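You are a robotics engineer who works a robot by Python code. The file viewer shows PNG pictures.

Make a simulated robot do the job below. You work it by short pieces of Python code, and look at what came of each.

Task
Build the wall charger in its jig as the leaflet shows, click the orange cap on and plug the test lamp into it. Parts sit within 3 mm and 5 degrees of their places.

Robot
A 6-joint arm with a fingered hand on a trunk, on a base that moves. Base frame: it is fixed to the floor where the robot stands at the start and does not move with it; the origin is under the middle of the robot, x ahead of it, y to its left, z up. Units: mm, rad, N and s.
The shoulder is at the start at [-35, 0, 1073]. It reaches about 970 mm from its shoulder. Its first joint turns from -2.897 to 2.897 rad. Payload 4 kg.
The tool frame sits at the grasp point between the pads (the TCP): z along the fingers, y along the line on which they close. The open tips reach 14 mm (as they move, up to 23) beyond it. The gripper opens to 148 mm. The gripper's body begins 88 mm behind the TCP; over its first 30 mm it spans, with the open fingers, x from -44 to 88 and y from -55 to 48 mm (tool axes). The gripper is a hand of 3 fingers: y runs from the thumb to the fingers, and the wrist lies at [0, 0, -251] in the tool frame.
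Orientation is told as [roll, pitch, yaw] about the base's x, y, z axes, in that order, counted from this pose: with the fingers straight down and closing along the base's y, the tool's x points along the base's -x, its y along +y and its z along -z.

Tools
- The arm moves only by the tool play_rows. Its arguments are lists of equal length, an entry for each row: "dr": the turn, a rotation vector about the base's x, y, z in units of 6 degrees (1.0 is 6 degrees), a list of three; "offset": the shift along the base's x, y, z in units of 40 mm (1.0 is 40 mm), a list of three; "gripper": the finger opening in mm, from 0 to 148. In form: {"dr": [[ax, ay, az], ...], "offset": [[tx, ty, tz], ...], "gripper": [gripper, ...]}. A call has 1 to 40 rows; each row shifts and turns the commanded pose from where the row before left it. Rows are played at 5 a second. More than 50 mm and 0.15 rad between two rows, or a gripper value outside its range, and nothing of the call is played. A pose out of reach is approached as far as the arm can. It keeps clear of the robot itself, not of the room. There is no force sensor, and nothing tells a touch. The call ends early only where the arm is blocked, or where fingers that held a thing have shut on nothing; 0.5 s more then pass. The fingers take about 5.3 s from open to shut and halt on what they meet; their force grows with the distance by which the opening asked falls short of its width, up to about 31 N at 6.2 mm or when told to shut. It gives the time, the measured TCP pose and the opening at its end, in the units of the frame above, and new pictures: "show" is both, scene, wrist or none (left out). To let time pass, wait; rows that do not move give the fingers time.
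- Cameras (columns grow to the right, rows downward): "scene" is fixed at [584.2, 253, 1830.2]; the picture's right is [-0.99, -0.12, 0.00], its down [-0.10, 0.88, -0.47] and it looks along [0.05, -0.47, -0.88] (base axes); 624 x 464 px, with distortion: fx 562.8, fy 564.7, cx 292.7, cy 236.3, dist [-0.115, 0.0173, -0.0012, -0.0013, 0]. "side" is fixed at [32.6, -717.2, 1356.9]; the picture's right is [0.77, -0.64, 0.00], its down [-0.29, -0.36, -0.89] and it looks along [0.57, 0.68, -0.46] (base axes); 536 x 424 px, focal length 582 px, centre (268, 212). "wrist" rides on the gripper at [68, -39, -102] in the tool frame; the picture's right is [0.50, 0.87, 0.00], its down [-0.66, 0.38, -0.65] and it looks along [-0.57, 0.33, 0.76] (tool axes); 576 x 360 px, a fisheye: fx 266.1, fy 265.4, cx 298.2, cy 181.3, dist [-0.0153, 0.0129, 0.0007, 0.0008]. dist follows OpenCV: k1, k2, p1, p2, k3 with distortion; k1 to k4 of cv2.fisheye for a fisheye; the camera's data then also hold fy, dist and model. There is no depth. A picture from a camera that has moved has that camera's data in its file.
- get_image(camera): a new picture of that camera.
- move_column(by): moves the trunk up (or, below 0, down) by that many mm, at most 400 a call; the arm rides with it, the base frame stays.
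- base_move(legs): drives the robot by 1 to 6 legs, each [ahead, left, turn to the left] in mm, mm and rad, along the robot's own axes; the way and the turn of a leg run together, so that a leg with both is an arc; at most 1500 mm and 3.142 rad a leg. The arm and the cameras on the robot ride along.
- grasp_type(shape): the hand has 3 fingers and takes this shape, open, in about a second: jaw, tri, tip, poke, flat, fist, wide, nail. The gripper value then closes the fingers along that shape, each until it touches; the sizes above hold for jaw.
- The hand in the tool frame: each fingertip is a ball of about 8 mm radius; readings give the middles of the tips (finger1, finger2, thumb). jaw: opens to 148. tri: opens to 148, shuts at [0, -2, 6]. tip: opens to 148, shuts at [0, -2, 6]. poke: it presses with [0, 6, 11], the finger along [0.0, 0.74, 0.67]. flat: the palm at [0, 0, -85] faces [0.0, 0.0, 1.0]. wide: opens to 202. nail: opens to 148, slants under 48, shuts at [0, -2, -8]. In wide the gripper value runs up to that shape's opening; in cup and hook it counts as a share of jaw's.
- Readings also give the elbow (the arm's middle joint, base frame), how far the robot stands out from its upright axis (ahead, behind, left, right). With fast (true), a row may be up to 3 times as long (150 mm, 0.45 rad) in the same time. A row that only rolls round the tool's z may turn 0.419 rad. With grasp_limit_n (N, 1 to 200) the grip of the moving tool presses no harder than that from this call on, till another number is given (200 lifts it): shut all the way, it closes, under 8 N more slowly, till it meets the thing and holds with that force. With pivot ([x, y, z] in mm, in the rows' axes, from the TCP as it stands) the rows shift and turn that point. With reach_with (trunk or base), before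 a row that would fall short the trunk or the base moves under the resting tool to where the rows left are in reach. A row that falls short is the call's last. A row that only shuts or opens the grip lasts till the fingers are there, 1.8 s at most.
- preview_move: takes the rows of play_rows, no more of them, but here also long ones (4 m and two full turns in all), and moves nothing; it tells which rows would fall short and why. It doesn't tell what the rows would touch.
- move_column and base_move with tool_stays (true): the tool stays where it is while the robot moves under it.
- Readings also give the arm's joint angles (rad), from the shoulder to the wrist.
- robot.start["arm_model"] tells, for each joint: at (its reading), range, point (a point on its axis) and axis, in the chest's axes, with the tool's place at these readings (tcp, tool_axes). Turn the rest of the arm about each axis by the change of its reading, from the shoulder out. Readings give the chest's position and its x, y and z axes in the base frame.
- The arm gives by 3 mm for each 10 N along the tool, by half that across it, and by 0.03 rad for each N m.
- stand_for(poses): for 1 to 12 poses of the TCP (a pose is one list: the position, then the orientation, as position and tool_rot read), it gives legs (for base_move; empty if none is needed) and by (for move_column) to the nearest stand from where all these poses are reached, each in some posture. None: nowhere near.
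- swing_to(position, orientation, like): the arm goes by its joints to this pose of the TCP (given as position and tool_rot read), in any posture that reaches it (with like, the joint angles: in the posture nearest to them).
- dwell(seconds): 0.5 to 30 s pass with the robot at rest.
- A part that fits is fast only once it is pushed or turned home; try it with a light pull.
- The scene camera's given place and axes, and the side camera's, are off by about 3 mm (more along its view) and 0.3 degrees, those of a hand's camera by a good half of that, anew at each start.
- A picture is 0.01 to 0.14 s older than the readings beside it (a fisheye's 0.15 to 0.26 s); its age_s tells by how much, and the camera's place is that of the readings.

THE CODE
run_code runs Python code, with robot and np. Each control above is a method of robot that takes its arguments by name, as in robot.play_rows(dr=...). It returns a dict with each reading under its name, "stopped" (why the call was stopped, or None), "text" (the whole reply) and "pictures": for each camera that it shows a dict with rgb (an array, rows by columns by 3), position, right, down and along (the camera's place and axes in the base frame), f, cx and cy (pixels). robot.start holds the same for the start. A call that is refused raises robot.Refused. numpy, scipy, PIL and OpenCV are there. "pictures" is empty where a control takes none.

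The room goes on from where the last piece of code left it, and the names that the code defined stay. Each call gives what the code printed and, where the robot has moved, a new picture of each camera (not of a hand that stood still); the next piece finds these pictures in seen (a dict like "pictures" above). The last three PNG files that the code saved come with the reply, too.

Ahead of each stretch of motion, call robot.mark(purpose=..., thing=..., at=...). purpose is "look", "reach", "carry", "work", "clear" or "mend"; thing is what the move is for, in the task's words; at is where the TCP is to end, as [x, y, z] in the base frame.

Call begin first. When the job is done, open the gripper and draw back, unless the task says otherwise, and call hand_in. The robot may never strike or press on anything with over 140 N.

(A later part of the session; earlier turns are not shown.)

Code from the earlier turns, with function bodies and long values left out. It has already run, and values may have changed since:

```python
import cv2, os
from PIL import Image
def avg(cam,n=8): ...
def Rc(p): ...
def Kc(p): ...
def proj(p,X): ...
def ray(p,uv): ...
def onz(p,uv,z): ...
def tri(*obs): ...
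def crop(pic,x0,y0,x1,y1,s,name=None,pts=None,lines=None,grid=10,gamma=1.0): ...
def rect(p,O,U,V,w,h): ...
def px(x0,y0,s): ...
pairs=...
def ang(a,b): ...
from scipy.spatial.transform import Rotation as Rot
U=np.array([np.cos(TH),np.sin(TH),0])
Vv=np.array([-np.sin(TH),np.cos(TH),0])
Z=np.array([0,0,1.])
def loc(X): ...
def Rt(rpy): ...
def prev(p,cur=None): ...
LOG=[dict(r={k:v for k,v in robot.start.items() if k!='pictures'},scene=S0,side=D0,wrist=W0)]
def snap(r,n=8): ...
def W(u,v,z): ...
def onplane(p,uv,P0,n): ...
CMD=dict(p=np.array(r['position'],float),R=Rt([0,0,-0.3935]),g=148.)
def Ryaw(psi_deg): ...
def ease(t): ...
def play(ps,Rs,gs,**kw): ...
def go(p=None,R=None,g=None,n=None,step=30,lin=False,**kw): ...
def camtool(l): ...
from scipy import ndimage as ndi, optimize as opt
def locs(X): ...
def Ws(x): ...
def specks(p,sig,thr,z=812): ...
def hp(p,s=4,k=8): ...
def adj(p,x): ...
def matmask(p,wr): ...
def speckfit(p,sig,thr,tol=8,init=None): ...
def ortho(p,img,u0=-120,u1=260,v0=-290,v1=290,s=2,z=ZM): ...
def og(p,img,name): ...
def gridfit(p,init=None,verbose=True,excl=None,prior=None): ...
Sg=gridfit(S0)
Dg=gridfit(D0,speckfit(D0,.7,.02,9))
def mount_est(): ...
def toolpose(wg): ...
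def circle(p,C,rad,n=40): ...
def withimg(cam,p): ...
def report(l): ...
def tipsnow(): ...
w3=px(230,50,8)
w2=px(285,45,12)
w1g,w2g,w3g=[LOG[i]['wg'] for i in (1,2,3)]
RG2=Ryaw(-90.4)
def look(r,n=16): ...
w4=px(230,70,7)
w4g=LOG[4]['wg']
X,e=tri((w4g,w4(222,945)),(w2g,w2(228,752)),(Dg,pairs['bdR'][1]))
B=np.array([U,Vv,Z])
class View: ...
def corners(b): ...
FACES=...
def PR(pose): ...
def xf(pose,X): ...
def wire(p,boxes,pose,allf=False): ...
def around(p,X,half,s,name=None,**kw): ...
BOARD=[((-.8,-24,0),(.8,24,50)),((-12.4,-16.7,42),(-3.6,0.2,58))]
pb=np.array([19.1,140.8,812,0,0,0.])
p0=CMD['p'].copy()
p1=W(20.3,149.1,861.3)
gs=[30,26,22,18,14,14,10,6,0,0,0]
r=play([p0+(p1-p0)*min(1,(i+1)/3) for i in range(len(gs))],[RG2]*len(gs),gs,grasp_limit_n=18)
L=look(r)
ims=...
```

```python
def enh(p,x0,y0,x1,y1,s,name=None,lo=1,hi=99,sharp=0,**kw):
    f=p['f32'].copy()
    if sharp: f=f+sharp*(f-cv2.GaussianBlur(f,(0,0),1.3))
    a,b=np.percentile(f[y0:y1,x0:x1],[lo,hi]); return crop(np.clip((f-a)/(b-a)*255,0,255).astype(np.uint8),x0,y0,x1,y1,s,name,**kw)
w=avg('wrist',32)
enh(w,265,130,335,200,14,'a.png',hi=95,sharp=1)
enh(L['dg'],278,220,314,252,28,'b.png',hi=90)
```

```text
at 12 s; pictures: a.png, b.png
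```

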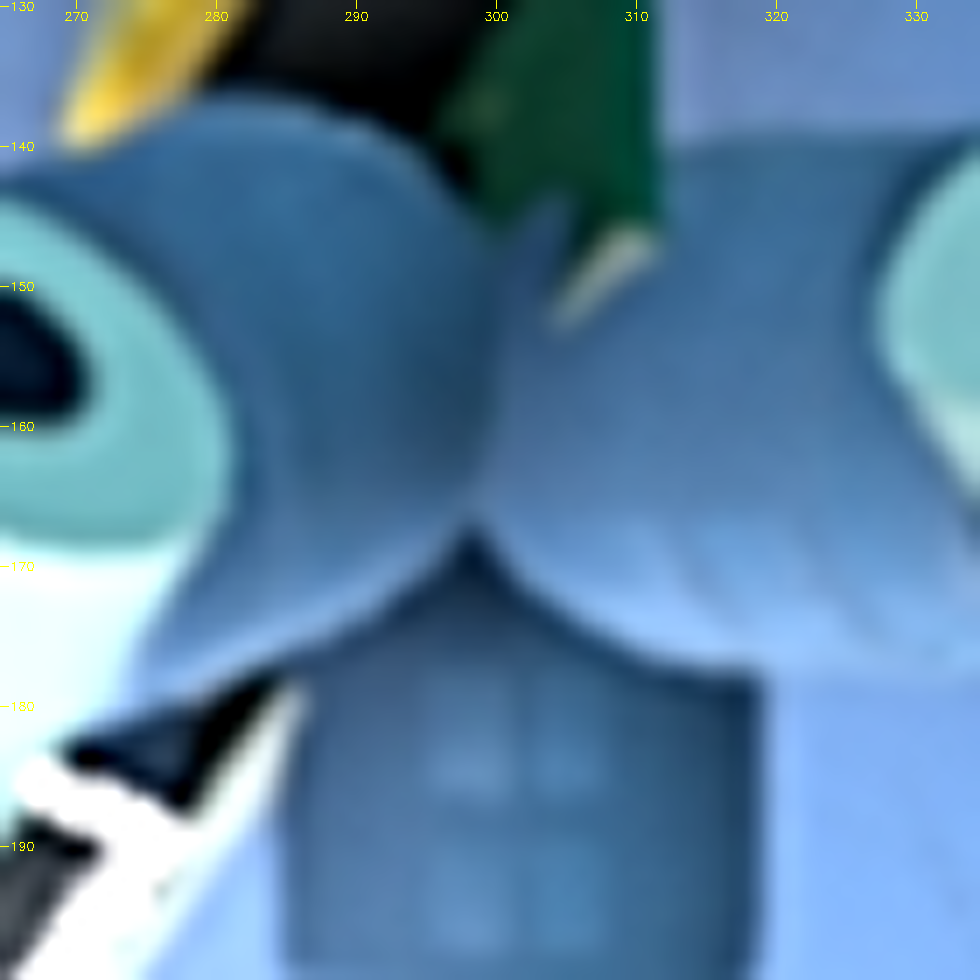

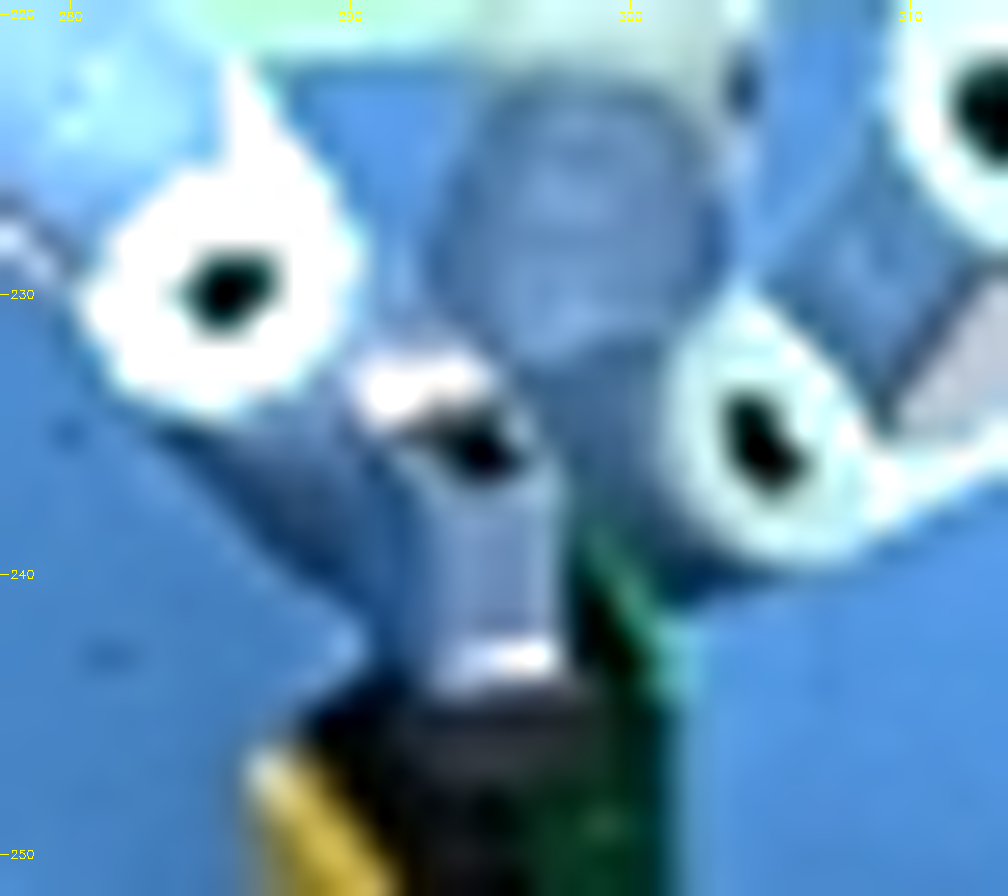

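```python
robot.mark(purpose='carry',thing='circuit board',at=W(9,9,890).tolist())
def rel(L,pose):  # part pose in camera frame
    Rcw=Rc(L['wg'])@B.T; return Rcw@PR(pose), Rcw@(np.array(pose[:3])-loc(L['wg']['position']))
def unrel(L,h):
    Rcw=Rc(L['wg'])@B.T; return np.r_[Rcw.T@h[1]+loc(L['wg']['position']),np.degrees(Rot.from_matrix(Rcw.T@h[0]).as_rotvec())]
HB=rel(L,pb)
r=go(CMD['p']+8*Z,n=3)
L=look(r); pbn=unrel(L,HB); print(pbn)
def show2(L,M,pose,c,name='a.png',extra=[]):
    ims=[around(p,c,h,s,gamma=.55,lines=wire(p,M,pose)+sum([wire(p,m,q) for m,q in extra],[])) for p,h,s in [(L['dg'],(25,35),14),(L['wg'],(50,70),7)]]
    Image.fromarray(np.hstack(ims)).save(name)
show2(L,BOARD,pbn,pbn[:3]+[-4,0,35])
```

```text
stopped None t 12.6 cmd [ 20.3 149.1 869.3] meas [ 20.62 148.91 869.2 ] rot err deg(u,v,z) [-0.06  0.23 -0.04] gap 13.5 [[6.3, 4.5, 1.2], [-5.0, 3.6, 2.3], [0.4, -8.9, 2.7]]
snap 6
specks 13 median res px 0.15
n 64640 corr 0.72 pos [-18.77 219.87 970.84] d [-3.02  3.89 -0.36] rot deg [-0.07 -0.06  0.21] sd [0.09 0.09 0.06 0.55 0.45 0.23]
tcp(mat) [ 19.8  151.99 869.09] minus reading [-0.82  3.08 -0.11] rot [-0.08  0.22 -0.2 ] 
 tips [[24.3, 158.3, 867.9], [23.4, 147.0, 866.8], [10.9, 152.4, 866.4]]
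 tcp(mat) - cmd [-0.5   2.89 -0.21]
[ 19.15 140.46 818.81   0.     0.03  -0.02]
at 13 s; pictures: scene, wrist, side, a.png
```

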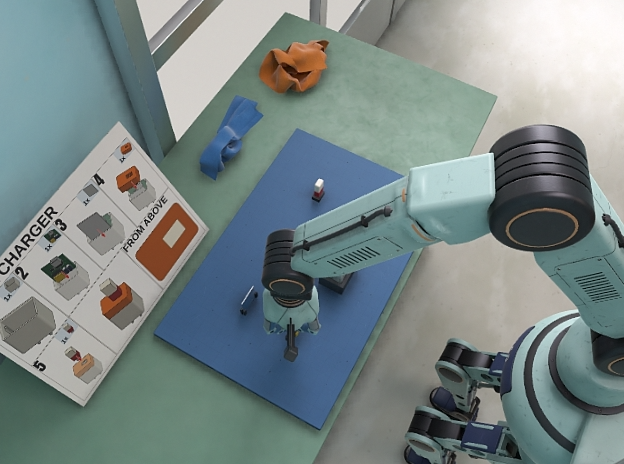

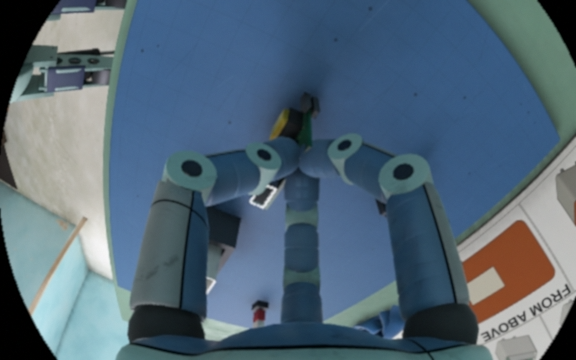

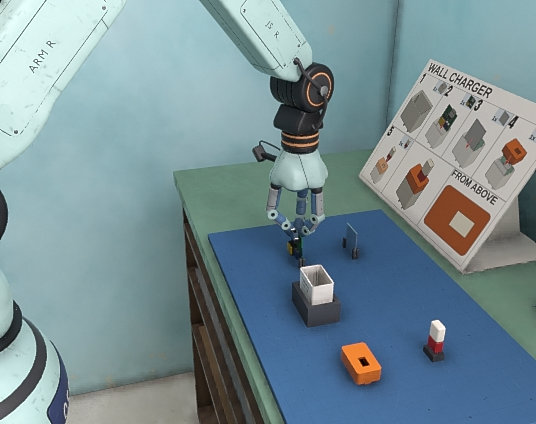

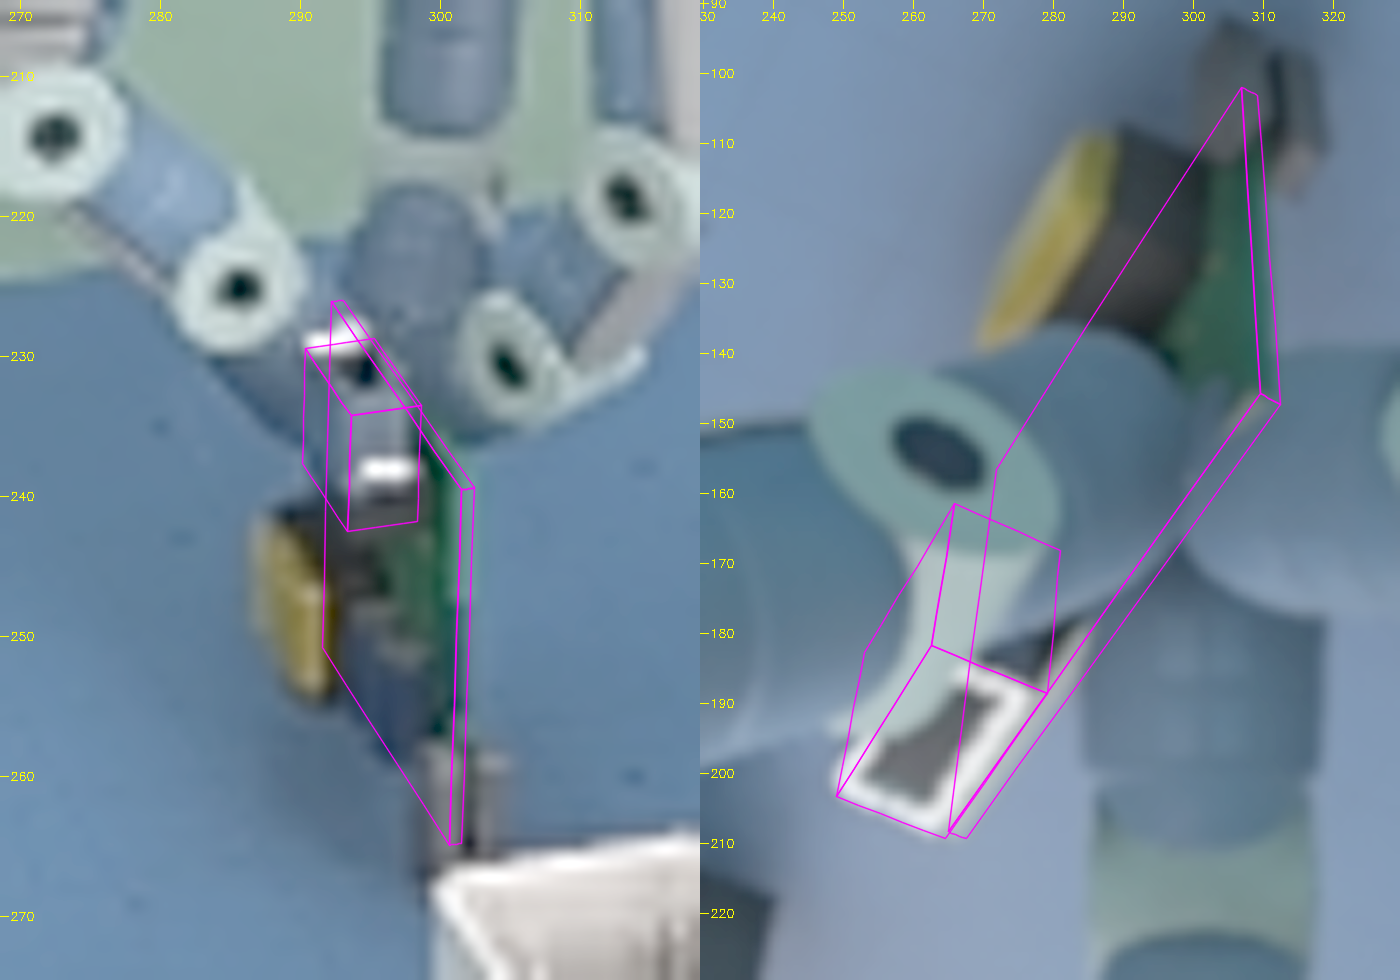

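```python
for i in range(4):
    p=robot.get_image(camera='wrist')['pictures']['wrist']; print(p['age_s'],loc(p['position']))
L=look(r)
def dot(p,uv,k=3,sig=1.):
    g=p['f32'].sum(2); x,y=int(round(uv[0])),int(round(uv[1])); pa=g[y-k:y+k+1,x-k:x+k+1]; yy,xx=np.mgrid[-k:k+1,-k:k+1]; m=np.hypot(xx,yy)<=k+.1
    f=lambda a:(a[0]-a[1]*np.exp(-((xx-a[2])**2+(yy-a[3])**2)/(2*a[4]**2))-pa)[m]
    a=opt.least_squares(f,[pa.max(),np.ptp(pa),0,0,sig],loss='soft_l1',f_scale=30).x; return np.array([x+a[2],y+a[3]])
print(dot(LOG[5]['side'],(285.6,229.9)),dot(LOG[6]['side'],(285.6,225)),dot(LOG[7]['side'],(285.6,225)))
print(dot(LOG[5]['side'],(272.5,219)),dot(LOG[6]['side'],(272.5,214.2)),dot(LOG[7]['side'],(272.5,214.2)))
print(proj(Dg,Ws([[0,145,870],[0,145,880],[0,155,870],[10,145,870]])))
```

```text
0.237 [-15.75 215.98 971.2 ]
0.237 [-15.75 215.98 971.2 ]
0.237 [-15.75 215.98 971.2 ]
0.237 [-15.75 215.98 971.2 ]
snap 7
specks 13 median res px 0.16
n 64611 corr 0.72 pos [-18.79 219.89 970.83] d [-3.04  3.91 -0.37] rot deg [-0.08 -0.07  0.21] sd [0.09 0.09 0.06 0.55 0.45 0.23]
tcp(mat) [ 19.79 151.99 869.09] minus reading [-0.83  3.08 -0.11] rot [-0.09  0.21 -0.2 ] 
 tips [[24.3, 158.3, 867.9], [23.4, 147.0, 866.8], [10.9, 152.4, 866.4]]
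 tcp(mat) - cmd [-0.51  2.89 -0.21]
[285.62 229.95] [285.73 225.12] [285.73 225.12]
[272.4  219.11] [272.47 214.2 ] [272.47 214.2 ]
[[285.62 232.27]
 [285.73 227.12]
 [283.79 229.5 ]
 [291.21 231.45]]
at 13 s; pictures: none, as the robot has not moved
```

```python
from scipy.interpolate import PchipInterpolator
def path(pts,R=None,g=None,step=18,hold=2,**kw):
    P=np.vstack([loc(CMD['p'])]+[np.array(q,float) for q in pts]); s=np.r_[0,np.cumsum(np.linalg.norm(np.diff(P,axis=0),axis=1))]
    n=int(max(2,np.ceil(s[-1]/step))); ts=np.arange(1,n+1)/n; ss=.75*(ts*ts*(3-2*ts))+.25*ts
    Q=Ws(PchipInterpolator(s,P)(ss*s[-1])); R=CMD['R'] if R is None else R; g=CMD['g'] if g is None else g
    rv=Rot.from_matrix(R@CMD['R'].T).as_rotvec()
    return play(list(Q)+[Q[-1]]*hold,[Rot.from_rotvec(rv*a).as_matrix()@CMD['R'] for a in ss]+[R]*hold,[CMD['g']+(g-CMD['g'])*t for t in ts]+[g]*hold,**kw)
r=path([(20.3,149.1,888),(17,110,928),(12.5,55,939),(9,8.2,936)],step=15)
L=look(r); pbn=unrel(L,HB); print(pbn)
HOUS=[((-17,-27,-.01),(17,27,0)),((-15,-25,-.01),(15,25,0))]; ph=np.array([-.2,-.1,876.6,0,0,0])
show2(L,BOARD,pbn,pbn[:3]+[-4,0,22],extra=[(HOUS,ph)])
```

```text
stopped None t 15.5 cmd [  9.    8.2 936. ] meas [  8.14   7.66 935.8 ] rot err deg(u,v,z) [-0.06  0.23 -0.04] gap 13.5 [[6.3, 4.5, 1.2], [-5.0, 3.6, 2.3], [0.4, -8.9, 2.7]]
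snap 8
specks 10 median res px 0.20
n 41322 corr 0.61 pos [ -29.18   77.73 1039.06] d [0.09 3.64 3.36] rot deg [-0.06  0.    0.13] sd [0.26 0.25 0.17 1.05 0.94 0.44]
tcp(mat) [  9.43   9.93 937.26] minus reading [1.29 2.26 1.46] rot [-0.04  0.2  -0.2 ] 
 tips [[13.9, 16.2, 936.0], [13.0, 4.9, 935.0], [0.5, 10.4, 934.6]]
 tcp(mat) - cmd [0.43 1.73 1.26]
[  8.8   -1.56 886.98   0.05   0.01  -0.02]
at 16 s; pictures: scene, wrist, side, a.png
```

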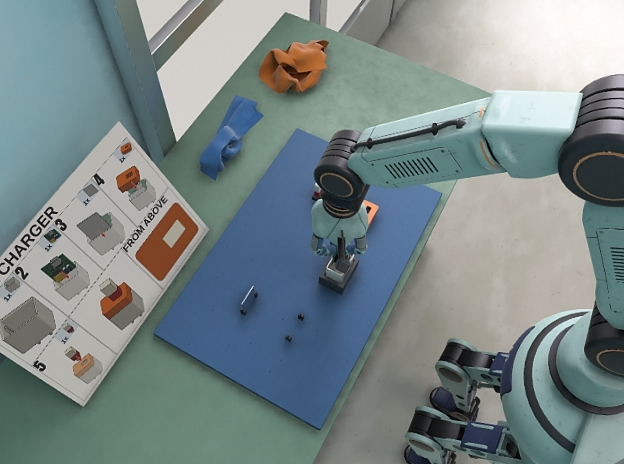

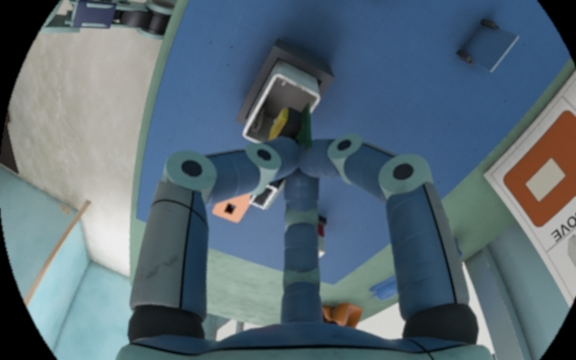

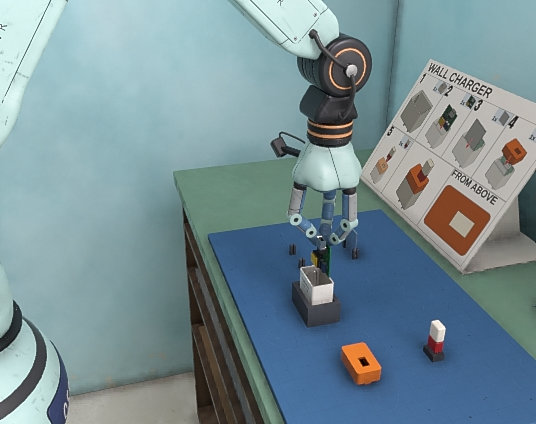

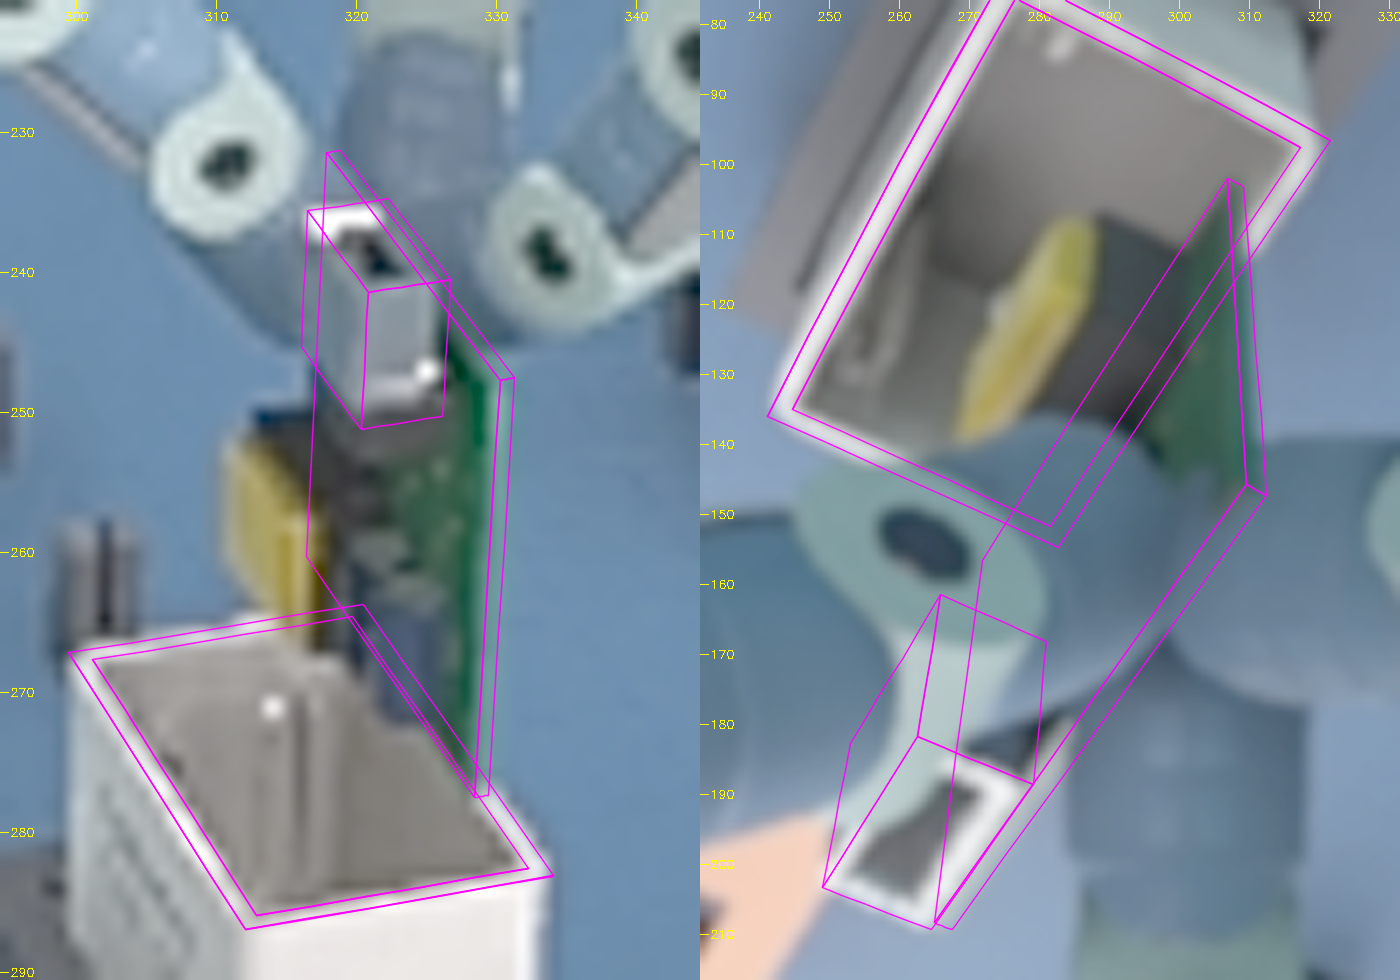

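```python
L['wrist']=avg('wrist',40); L['wg']=gridfit(L['wrist'],withimg(L['wg'],L['wrist']))
enh(L['wg'],235,55,330,155,11,'a.png',sharp=1,gamma=.7)
enh(L['dg'],296,230,338,292,19,'b.png',gamma=.7,grid=5)
enh(w2g,180,145,235,195,18,'c.png',sharp=1,gamma=.8,grid=5,lines=wire(w2g,HOUS,ph))
```

```text
n 41362 corr 0.61 pos [ -29.14   77.72 1039.09] d [0.12 3.63 3.39] rot deg [-0.06  0.01  0.14] sd [0.26 0.25 0.17 1.04 0.94 0.43]
at 16 s; pictures: a.png, b.png, c.png
```

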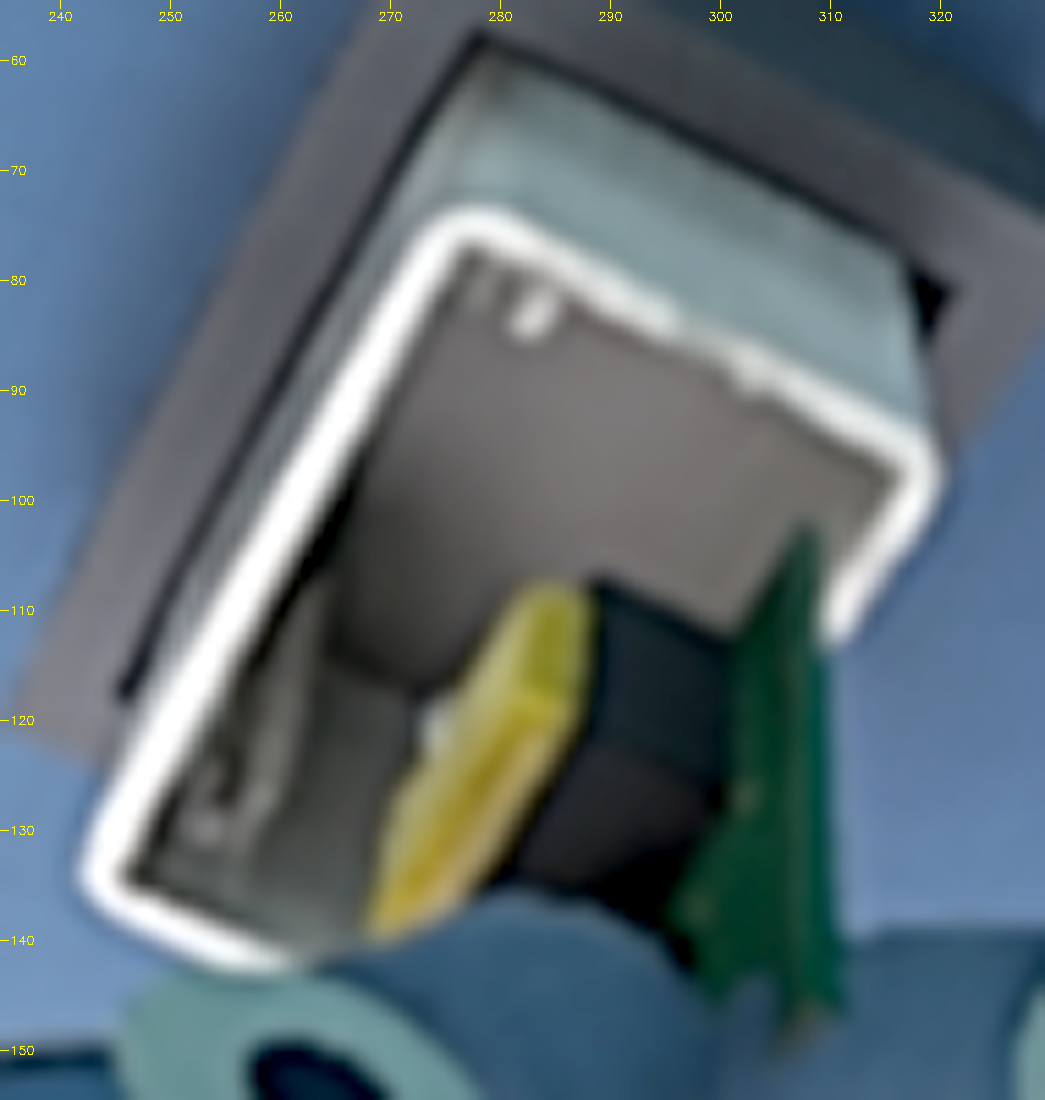

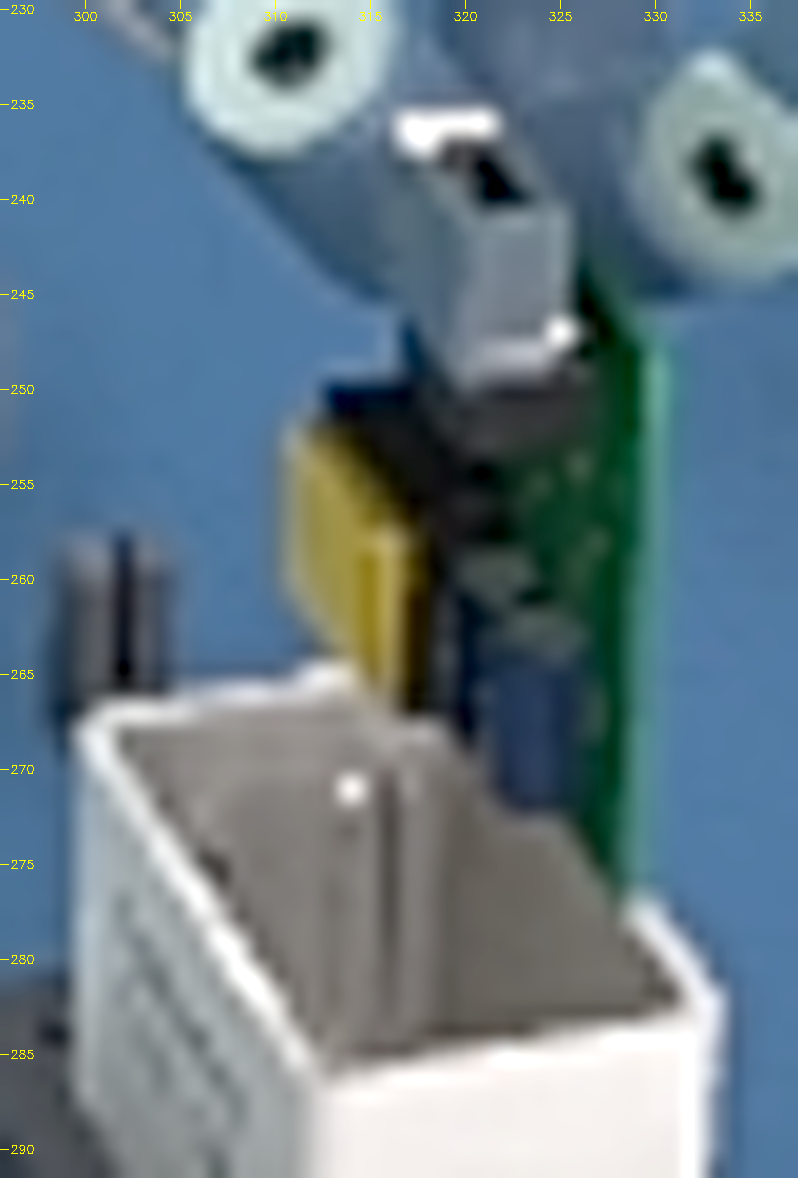

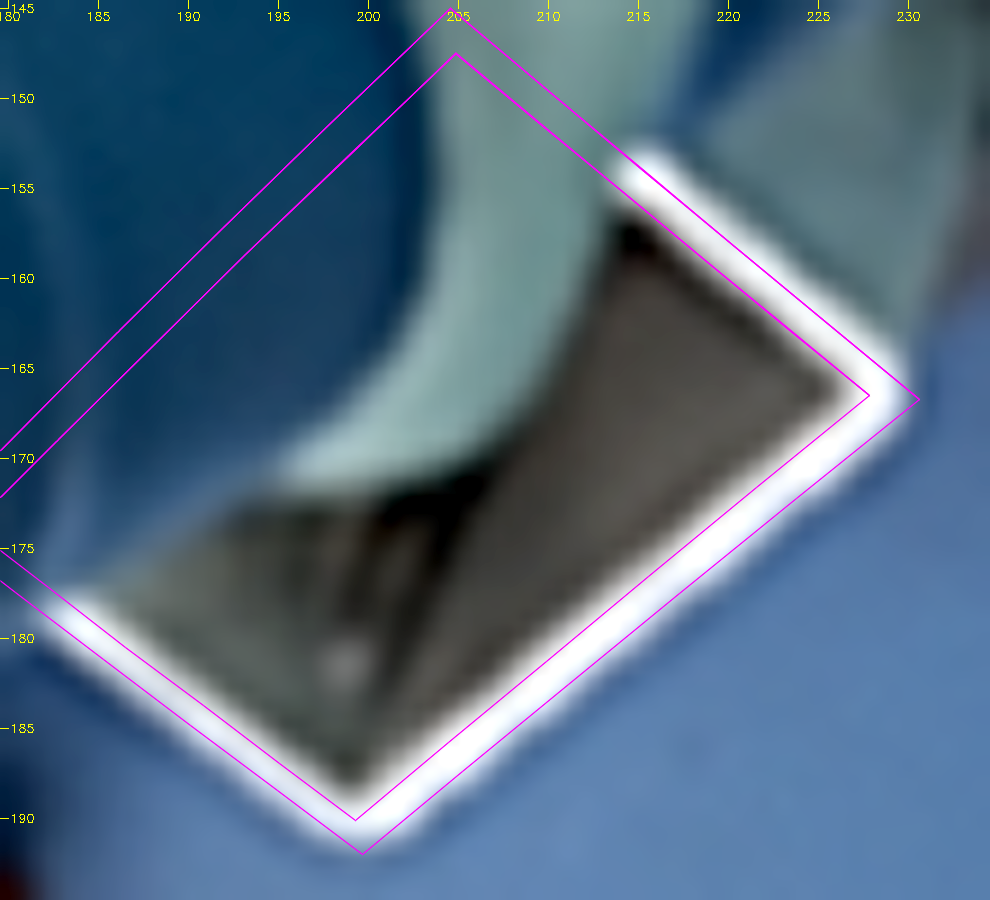

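```python
def edge(p,A,Bp,kind='step',rng=2.0,ch=None,n=14):
    q=proj(p,Ws(np.linspace(A,Bp,n))); t=q[-1]-q[0]; t/=np.linalg.norm(t); nr=np.array([-t[1],t[0]])
    ds=np.arange(-rng-1.5,rng+1.51,.1); S=q[:,None,:]+ds[None,:,None]*nr
    pr=np.stack([ndi.map_coordinates(p['f32'][...,c],[S[...,1],S[...,0]],order=3).mean(0) for c in range(3)],1)
    if ch is not None: pr=pr@np.array(ch,float)[:,None]
    if kind=='ridge': sc=-ndi.gaussian_filter1d(pr.sum(1),6,order=2,mode='nearest')*100
    elif kind=='dark': sc=ndi.gaussian_filter1d(pr.sum(1),6,order=2,mode='nearest')*100
    else: sc=np.linalg.norm(ndi.gaussian_filter1d(pr,3,axis=0,order=1,mode='nearest'),axis=1)*10
    ok=np.nonzero((abs(ds)<=rng)&(sc>=np.roll(sc,1))&(sc>=np.roll(sc,-1)))[0]
    if len(ok)==0: return None
    i=ok[np.argmax(sc[ok])]; return q.mean(0)+ds[i]*nr,nr,sc[i],ds[i]
def efit(pose,E,prior=(2,2,2,2,2,2),it=3,verbose=True,piv=(0,0,0)):
    p0=np.array(pose,float); x=p0.copy()
    for k in range(it):
        M=[]
        for p,A,Bp,kw in E:
            m=edge(p,xf(x,A)[0],xf(x,Bp)[0],**kw)
            if m is not None: M.append((p,A,Bp,m))
        def f(y): return np.r_[[(proj(p,Ws(xf(y,np.linspace(A,Bp,14)))).mean(0)-m[0])@m[1]/(.25 if p.get('model')=='fisheye' else .18) for p,A,Bp,m in M],np.r_[xf(y,piv)[0]-xf(p0,piv)[0],(y-p0)[3:]]/np.array(prior)]
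        s=opt.least_squares(f,x,loss='soft_l1'); x=s.x
    if verbose:
        print('pose',x,'sd',np.sqrt(np.diag(np.linalg.inv(s.jac.T@s.jac))),'n',len(M),'/',len(E)); print(' res',np.round(s.fun[:-6],1).tolist())
    return x
def segs(p,A,Bp,n=2,**kw):
    A=np.array(A,float);Bp=np.array(Bp,float); return [(p,A+(Bp-A)*i/n,A+(Bp-A)*(i+1)/n,kw) for i in range(n)]
def rimE(p,which='FBLR'):
    d={'F':((-16,-21,0),(-16,21,0)),'B':((16,-21,0),(16,21,0)),'L':((-11,26,0),(11,26,0)),'R':((-11,-26,0),(11,-26,0))}
    return sum([segs(p,*d[k],kind='ridge') for k in which],[])
w8=L['wg'];d8=L['dg']
E=rimE(Sg)+rimE(Dg,'FBL')+rimE(w1g)+rimE(w2g,'B')+segs(w2g,(0,-26,0),(11,-26,0),1,kind='ridge')+segs(w2g,(0,26,0),(11,26,0),1,kind='ridge')
ph1=efit(ph,E,prior=(2,2,2,.1,.1,2))
E8=rimE(w8,'FL')+segs(w8,(16,14,0),(16,22,0),1,kind='ridge')+segs(w8,(-12,-26,0),(-5,-26,0),1,kind='ridge')
ph8=efit(ph1,E8,prior=(2,2,.1,.1,.1,2))
ph=efit(ph1,E+E8,prior=(2,2,2,.1,.1,2))
def boardE(w,d,z0=2):
    E=segs(w,(.8,24,max(16,z0)),(.8,24,40),2,ch=(0,0,1))+segs(w,(-.8,22.5,0),(-.8,17,0),1)
    E+=segs(w,(-11.5,-16.2,58),(-4.5,-16.2,58),1,kind='ridge')+segs(w,(-4.2,-15,58),(-4.2,-2,58),1,kind='ridge')
    E+=segs(d,(.8,-24,z0),(.8,-24,46),3,ch=(0,-1,1))
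    return E
pb8=efit(pbn,boardE(w8,d8),prior=(.7,.7,.5,2,1,1),piv=(0,11,48))
print('ref');_=efit(pb,segs(w4g,(.8,24,22),(.8,24,46),2,ch=(0,0,1))+segs(w4g,(-11.5,-16.2,58),(-4.5,-16.2,58),1,kind='ridge')+segs(w4g,(-4.2,-15,58),(-4.2,-2,58),1,kind='ridge')+segs(Dg,(.8,-24,22),(.8,-24,46),2,ch=(0,-1,1))+segs(w4g,(.8,-20,50),(.8,20,50),2,ch=(0,-1,1)),prior=(1,1,.1,2,.1,1))
wa=px(235,55,11)
print('board near-bottom corner',locs(onz(w8,wa(805,520),887)))
print('ribs near end (wrist)',locs(onz(w8,[wa(747,380),wa(655,320)],868)),locs(onz(w8,[wa(533,315),wa(478,293)],868)))
print('rib far end',locs(onz(w8,[wa(207,825),wa(245,835)],868)),locs(onz(w2g,(198.6,181.4),868)))
for v in (22,23,25): print('side ribs',v,[locs(onplane(Dg,q,W(0,v,0),Vv))[0] for q in [(314,271),(316.05,275),(317.3,275),(307,274)]])
```

```text
pose [ -0.19  -0.09 876.12  -0.02  -0.02   0.01] sd [0.12 0.13 0.18 0.1  0.1  0.51] n 26 / 26
 res [0.5, 0.5, -0.6, -0.0, 1.1, 0.6, 0.0, 0.0, 1.1, 1.1, -0.6, -0.6, 0.0, 0.0, -0.0, -0.0, -0.8, -0.4, 0.0, -0.8, -0.4, -0.4, -0.0, -0.1, -0.8, 0.4]
pose [ -0.31  -0.05 876.14  -0.03  -0.02  -0.3 ] sd [0.14 0.15 0.1  0.1  0.1  0.62] n 6 / 6
 res [0.2, 0.8, -0.0, 1.0, -1.7, -1.6]
pose [ -0.26  -0.06 876.2   -0.07  -0.03  -0.22] sd [0.1  0.11 0.18 0.11 0.1  0.41] n 32 / 32
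 res [0.5, 0.5, -0.6, -0.1, 1.1, 1.1, 0.0, 0.0, 0.5, 1.0, -0.6, -0.6, -0.0, -0.6, -0.4, -0.1, -0.8, -0.5, -0.4, -0.8, -0.4, -0.4, -0.0, -0.1, -0.8, 0.8, 0.7, 1.0, 0.1, 0.8, -1.4, -1.1]
pose [  8.84  -1.49 886.68   0.28  -0.73  -0.19] sd [0.19 0.76 0.38 0.99 0.33 0.6 ] n 8 / 8
 res [-0.3, -0.9, 1.2, 0.6, -0.4, 0.2, 0.8, -0.2]
ref
pose [ 19.38 141.4  811.95   0.55  -0.03   0.52] sd [0.14 0.8  0.12 1.04 0.1  0.48] n 8 / 8
 res [0.2, -0.6, 1.0, 3.2, -1.7, -1.1, 0.0, -0.9]
board near-bottom corner [[  8.43  22.78 887.  ]]
ribs near end (wrist) [[  5.13  22.39 868.  ]
 [ -1.73  23.08 868.  ]] [[ -8.37  19.75 868.  ]
 [-11.99  19.42 868.  ]]
rib far end [[-10.52 -23.05 868.  ]
 [ -7.9  -22.52 868.  ]] [[  9.6  -23.41 868.  ]]
side ribs 22 [array([  4.77,  22.  , 868.62]), array([  8.45,  22.  , 860.65]), array([ 10.51,  22.  , 860.26]), array([ -6.42,  22.  , 865.29])]
side ribs 23 [array([  5.18,  23.  , 867.91]), array([  8.87,  23.  , 859.93]), array([ 10.93,  23.  , 859.54]), array([ -6.03,  23.  , 864.57])]
side ribs 25 [array([  6.  ,  25.  , 866.49]), array([  9.69,  25.  , 858.49]), array([ 11.76,  25.  , 858.1 ]), array([ -5.24,  25.  , 863.15])]
at 16 s; pictures: none, as the robot has not moved
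```

```python
def place_cmd(L,cur,tgt,gain_rot=1.0):
    Q=B.T@(PR(tgt)@PR(cur).T)@B; Q=Rot.from_rotvec(Rot.from_matrix(Q).as_rotvec()*gain_rot).as_matrix()
    t=L['t']; tn=W(*tgt[:3])+Q@(t-W(*cur[:3])); return L['cmd']['p']+tn-t, Q@L['cmd']['R']
cur=np.array([8.7,-1.35,886.7,0,-.5,0]); HB=rel(L,pb8)
p,R=place_cmd(L,cur,np.array([7.75,-.05,879,0,0,0]))
r=path([loc(p)],R=R,step=3)
L=look(r,24); pbn=unrel(L,HB); print(pbn)
pb9=efit(pbn,boardE(L['wg'],L['dg'],10),prior=(.7,.7,.5,2,1,1),piv=(0,11,48))
_=efit(ph,rimE(L['wg'],'FL'),prior=(2,2,.1,.1,.1,2))
show2(L,BOARD,pb9,pbn[:3]+[-4,0,15],extra=[(HOUS,ph)])
```

```text
stopped None t 16.6 cmd [  8.49   9.5  928.29] meas [  8.67   6.91 928.8 ] rot err deg(u,v,z) [-0.05 -0.16 -0.04] gap 13.5 [[6.3, 4.5, 1.2], [-5.0, 3.6, 2.3], [0.4, -8.9, 2.7]]
snap 9
specks 10 median res px 0.22
n 42138 corr 0.63 pos [ -30.33   78.32 1032.3 ] d [-1.82  3.16  4.4 ] rot deg [-0.14 -0.01  0.21] sd [0.23 0.22 0.15 0.94 0.85 0.4 ]
tcp(mat) [  8.19  10.36 930.58] minus reading [-0.48  3.45  1.78] rot [-0.14  0.27 -0.17] 
 tips [[12.7, 16.6, 929.3], [11.8, 5.3, 928.3], [-0.7, 10.8, 927.9]]
 tcp(mat) - cmd [-0.3   0.86  2.29]
[  7.53  -1.15 879.99   0.18  -0.67  -0.16]
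pose [  7.97  -1.24 879.81   0.22  -1.03   0.41] sd [0.16 0.72 0.36 0.97 0.31 0.55] n 8 / 8
 res [0.0, -0.0, -0.1, 0.1, 0.1, 0.1, -0.5, 0.0]
pose [ -0.4   -0.09 876.2   -0.07  -0.04  -0.28] sd [0.13 0.23 0.1  0.1  0.1  0.65] n 4 / 4
 res [-0.4, 0.4, 1.2, -1.2]
at 17 s; pictures: scene, wrist, side, a.png
```

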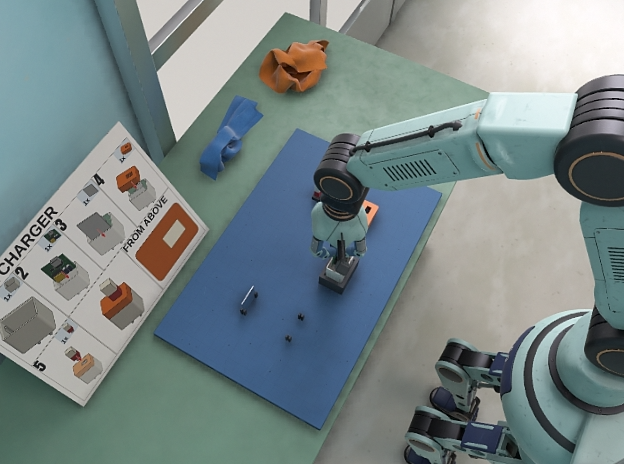

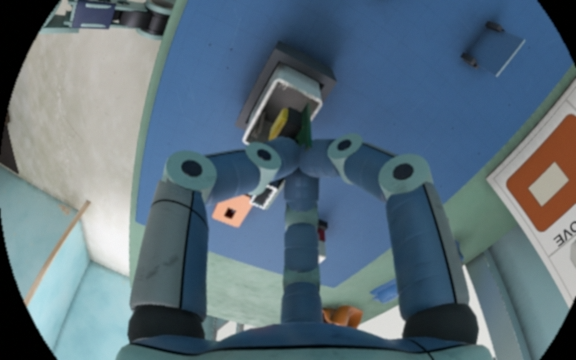

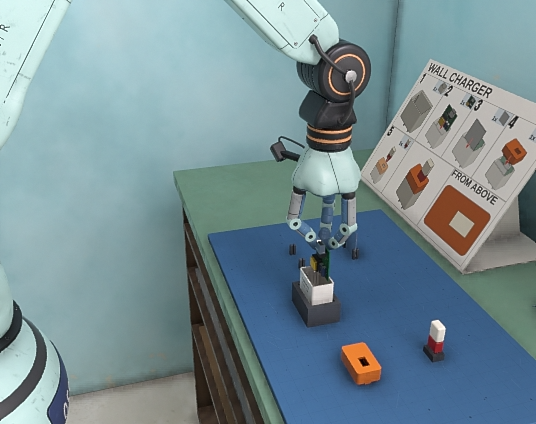

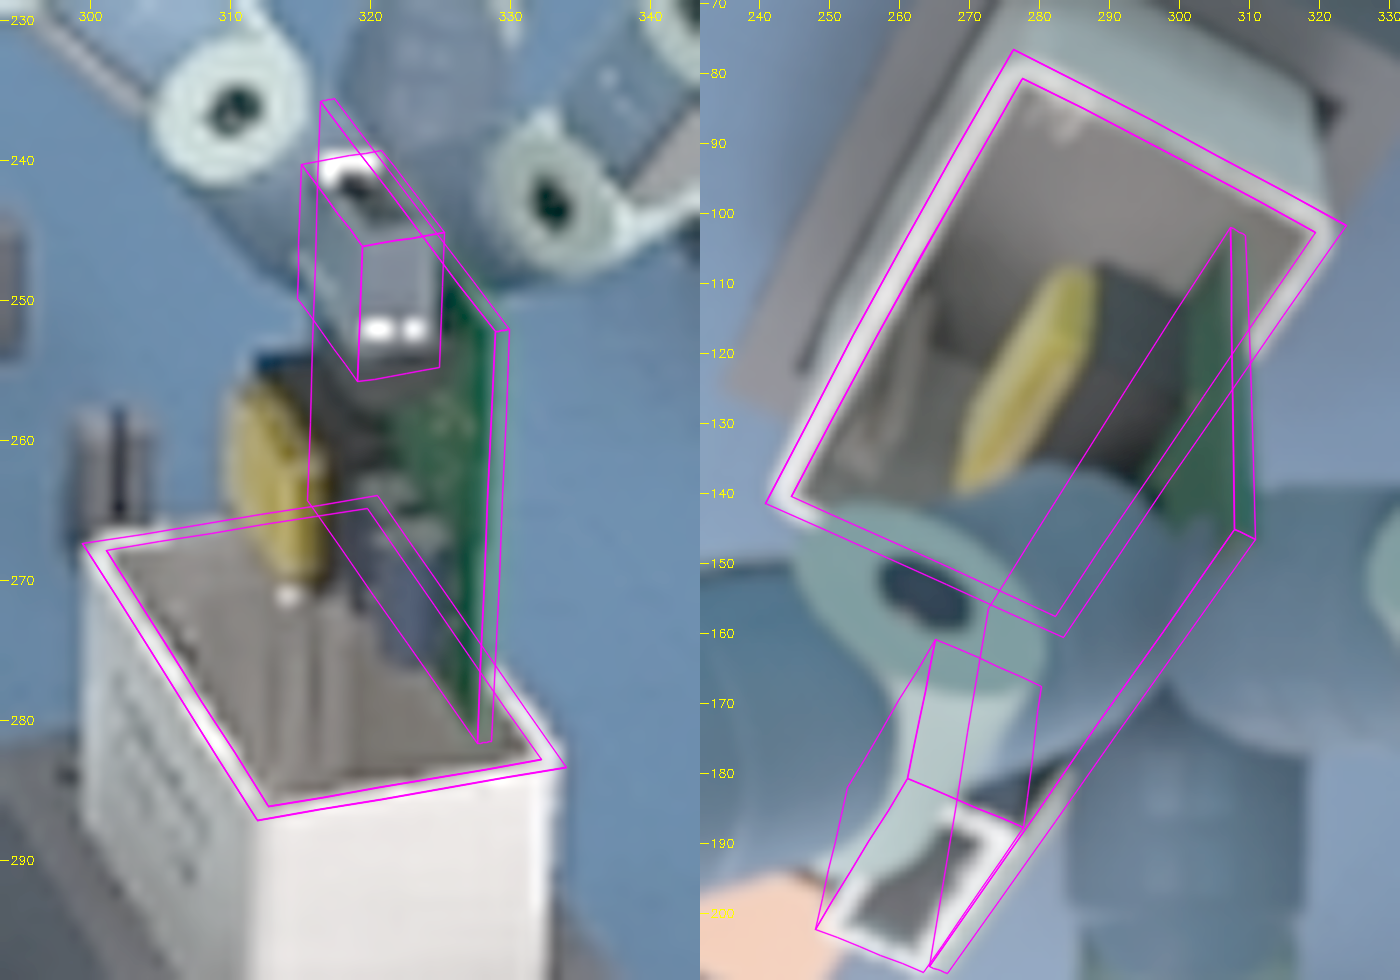

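```python
def nudge(du,dv,dz,n=2,hold=2,rot=None,g=None,**kw):
    p0=CMD['p'].copy();d=du*U+dv*Vv+dz*Z;R0_=CMD['R'];rv=np.zeros(3) if rot is None else np.radians(rot)@B; g=CMD['g'] if g is None else g
    ss=[(i+1)/n for i in range(n)]+[1]*hold
    return play([p0+d*s for s in ss],[Rot.from_rotvec(rv*s).as_matrix()@R0_ for s in ss],[g]*len(ss),**kw)
r=nudge(0,1.2,-2,n=1)
L=look(r,24); pbn=unrel(L,HB); print(pbn)
pb9=efit(pbn,boardE(L['wg'],L['dg'],12),prior=(.7,.7,.5,2,1,1),piv=(0,11,48))
_=efit(ph,rimE(L['wg'],'FL'),prior=(2,2,.1,.1,.1,2))
show2(L,BOARD,pb9,pbn[:3]+[-4,0,15],extra=[(HOUS,ph)])
```

```text
stopped None t 17.3 cmd [  8.49  10.7  926.29] meas [  9.57   8.37 926.5 ] rot err deg(u,v,z) [-0.05 -0.16 -0.04] gap 13.5 [[6.3, 4.5, 1.2], [-5.0, 3.6, 2.3], [0.4, -8.9, 2.7]]
snap 10
specks 11 median res px 0.25
n 43104 corr 0.63 pos [ -29.37   79.85 1029.9 ] d [-2.42  3.5   1.8 ] rot deg [-0.17 -0.04  0.32] sd [0.22 0.21 0.14 0.91 0.83 0.39]
tcp(mat) [  9.18  11.88 928.2 ] minus reading [-0.39  3.5   1.7 ] rot [-0.15  0.25 -0.17] 
 tips [[13.7, 18.2, 927.0], [12.8, 6.9, 925.9], [0.3, 12.3, 925.5]]
 tcp(mat) - cmd [0.69 1.18 1.91]
[  8.53   0.36 877.62   0.17  -0.69  -0.16]
pose [  9.07   0.18 877.44   0.04  -1.19   0.53] sd [0.18 0.75 0.37 1.01 0.33 0.56] n 8 / 8
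 res [0.1, 0.1, -0.3, -0.0, 0.3, -0.6, -0.0, -0.0]
pose [ -0.36  -0.06 876.2   -0.07  -0.03   0.23] sd [0.12 0.12 0.1  0.1  0.1  0.54] n 4 / 4
 res [-0.0, 0.0, -0.0, 0.0]
at 17 s; pictures: scene, wrist, side, a.png
```

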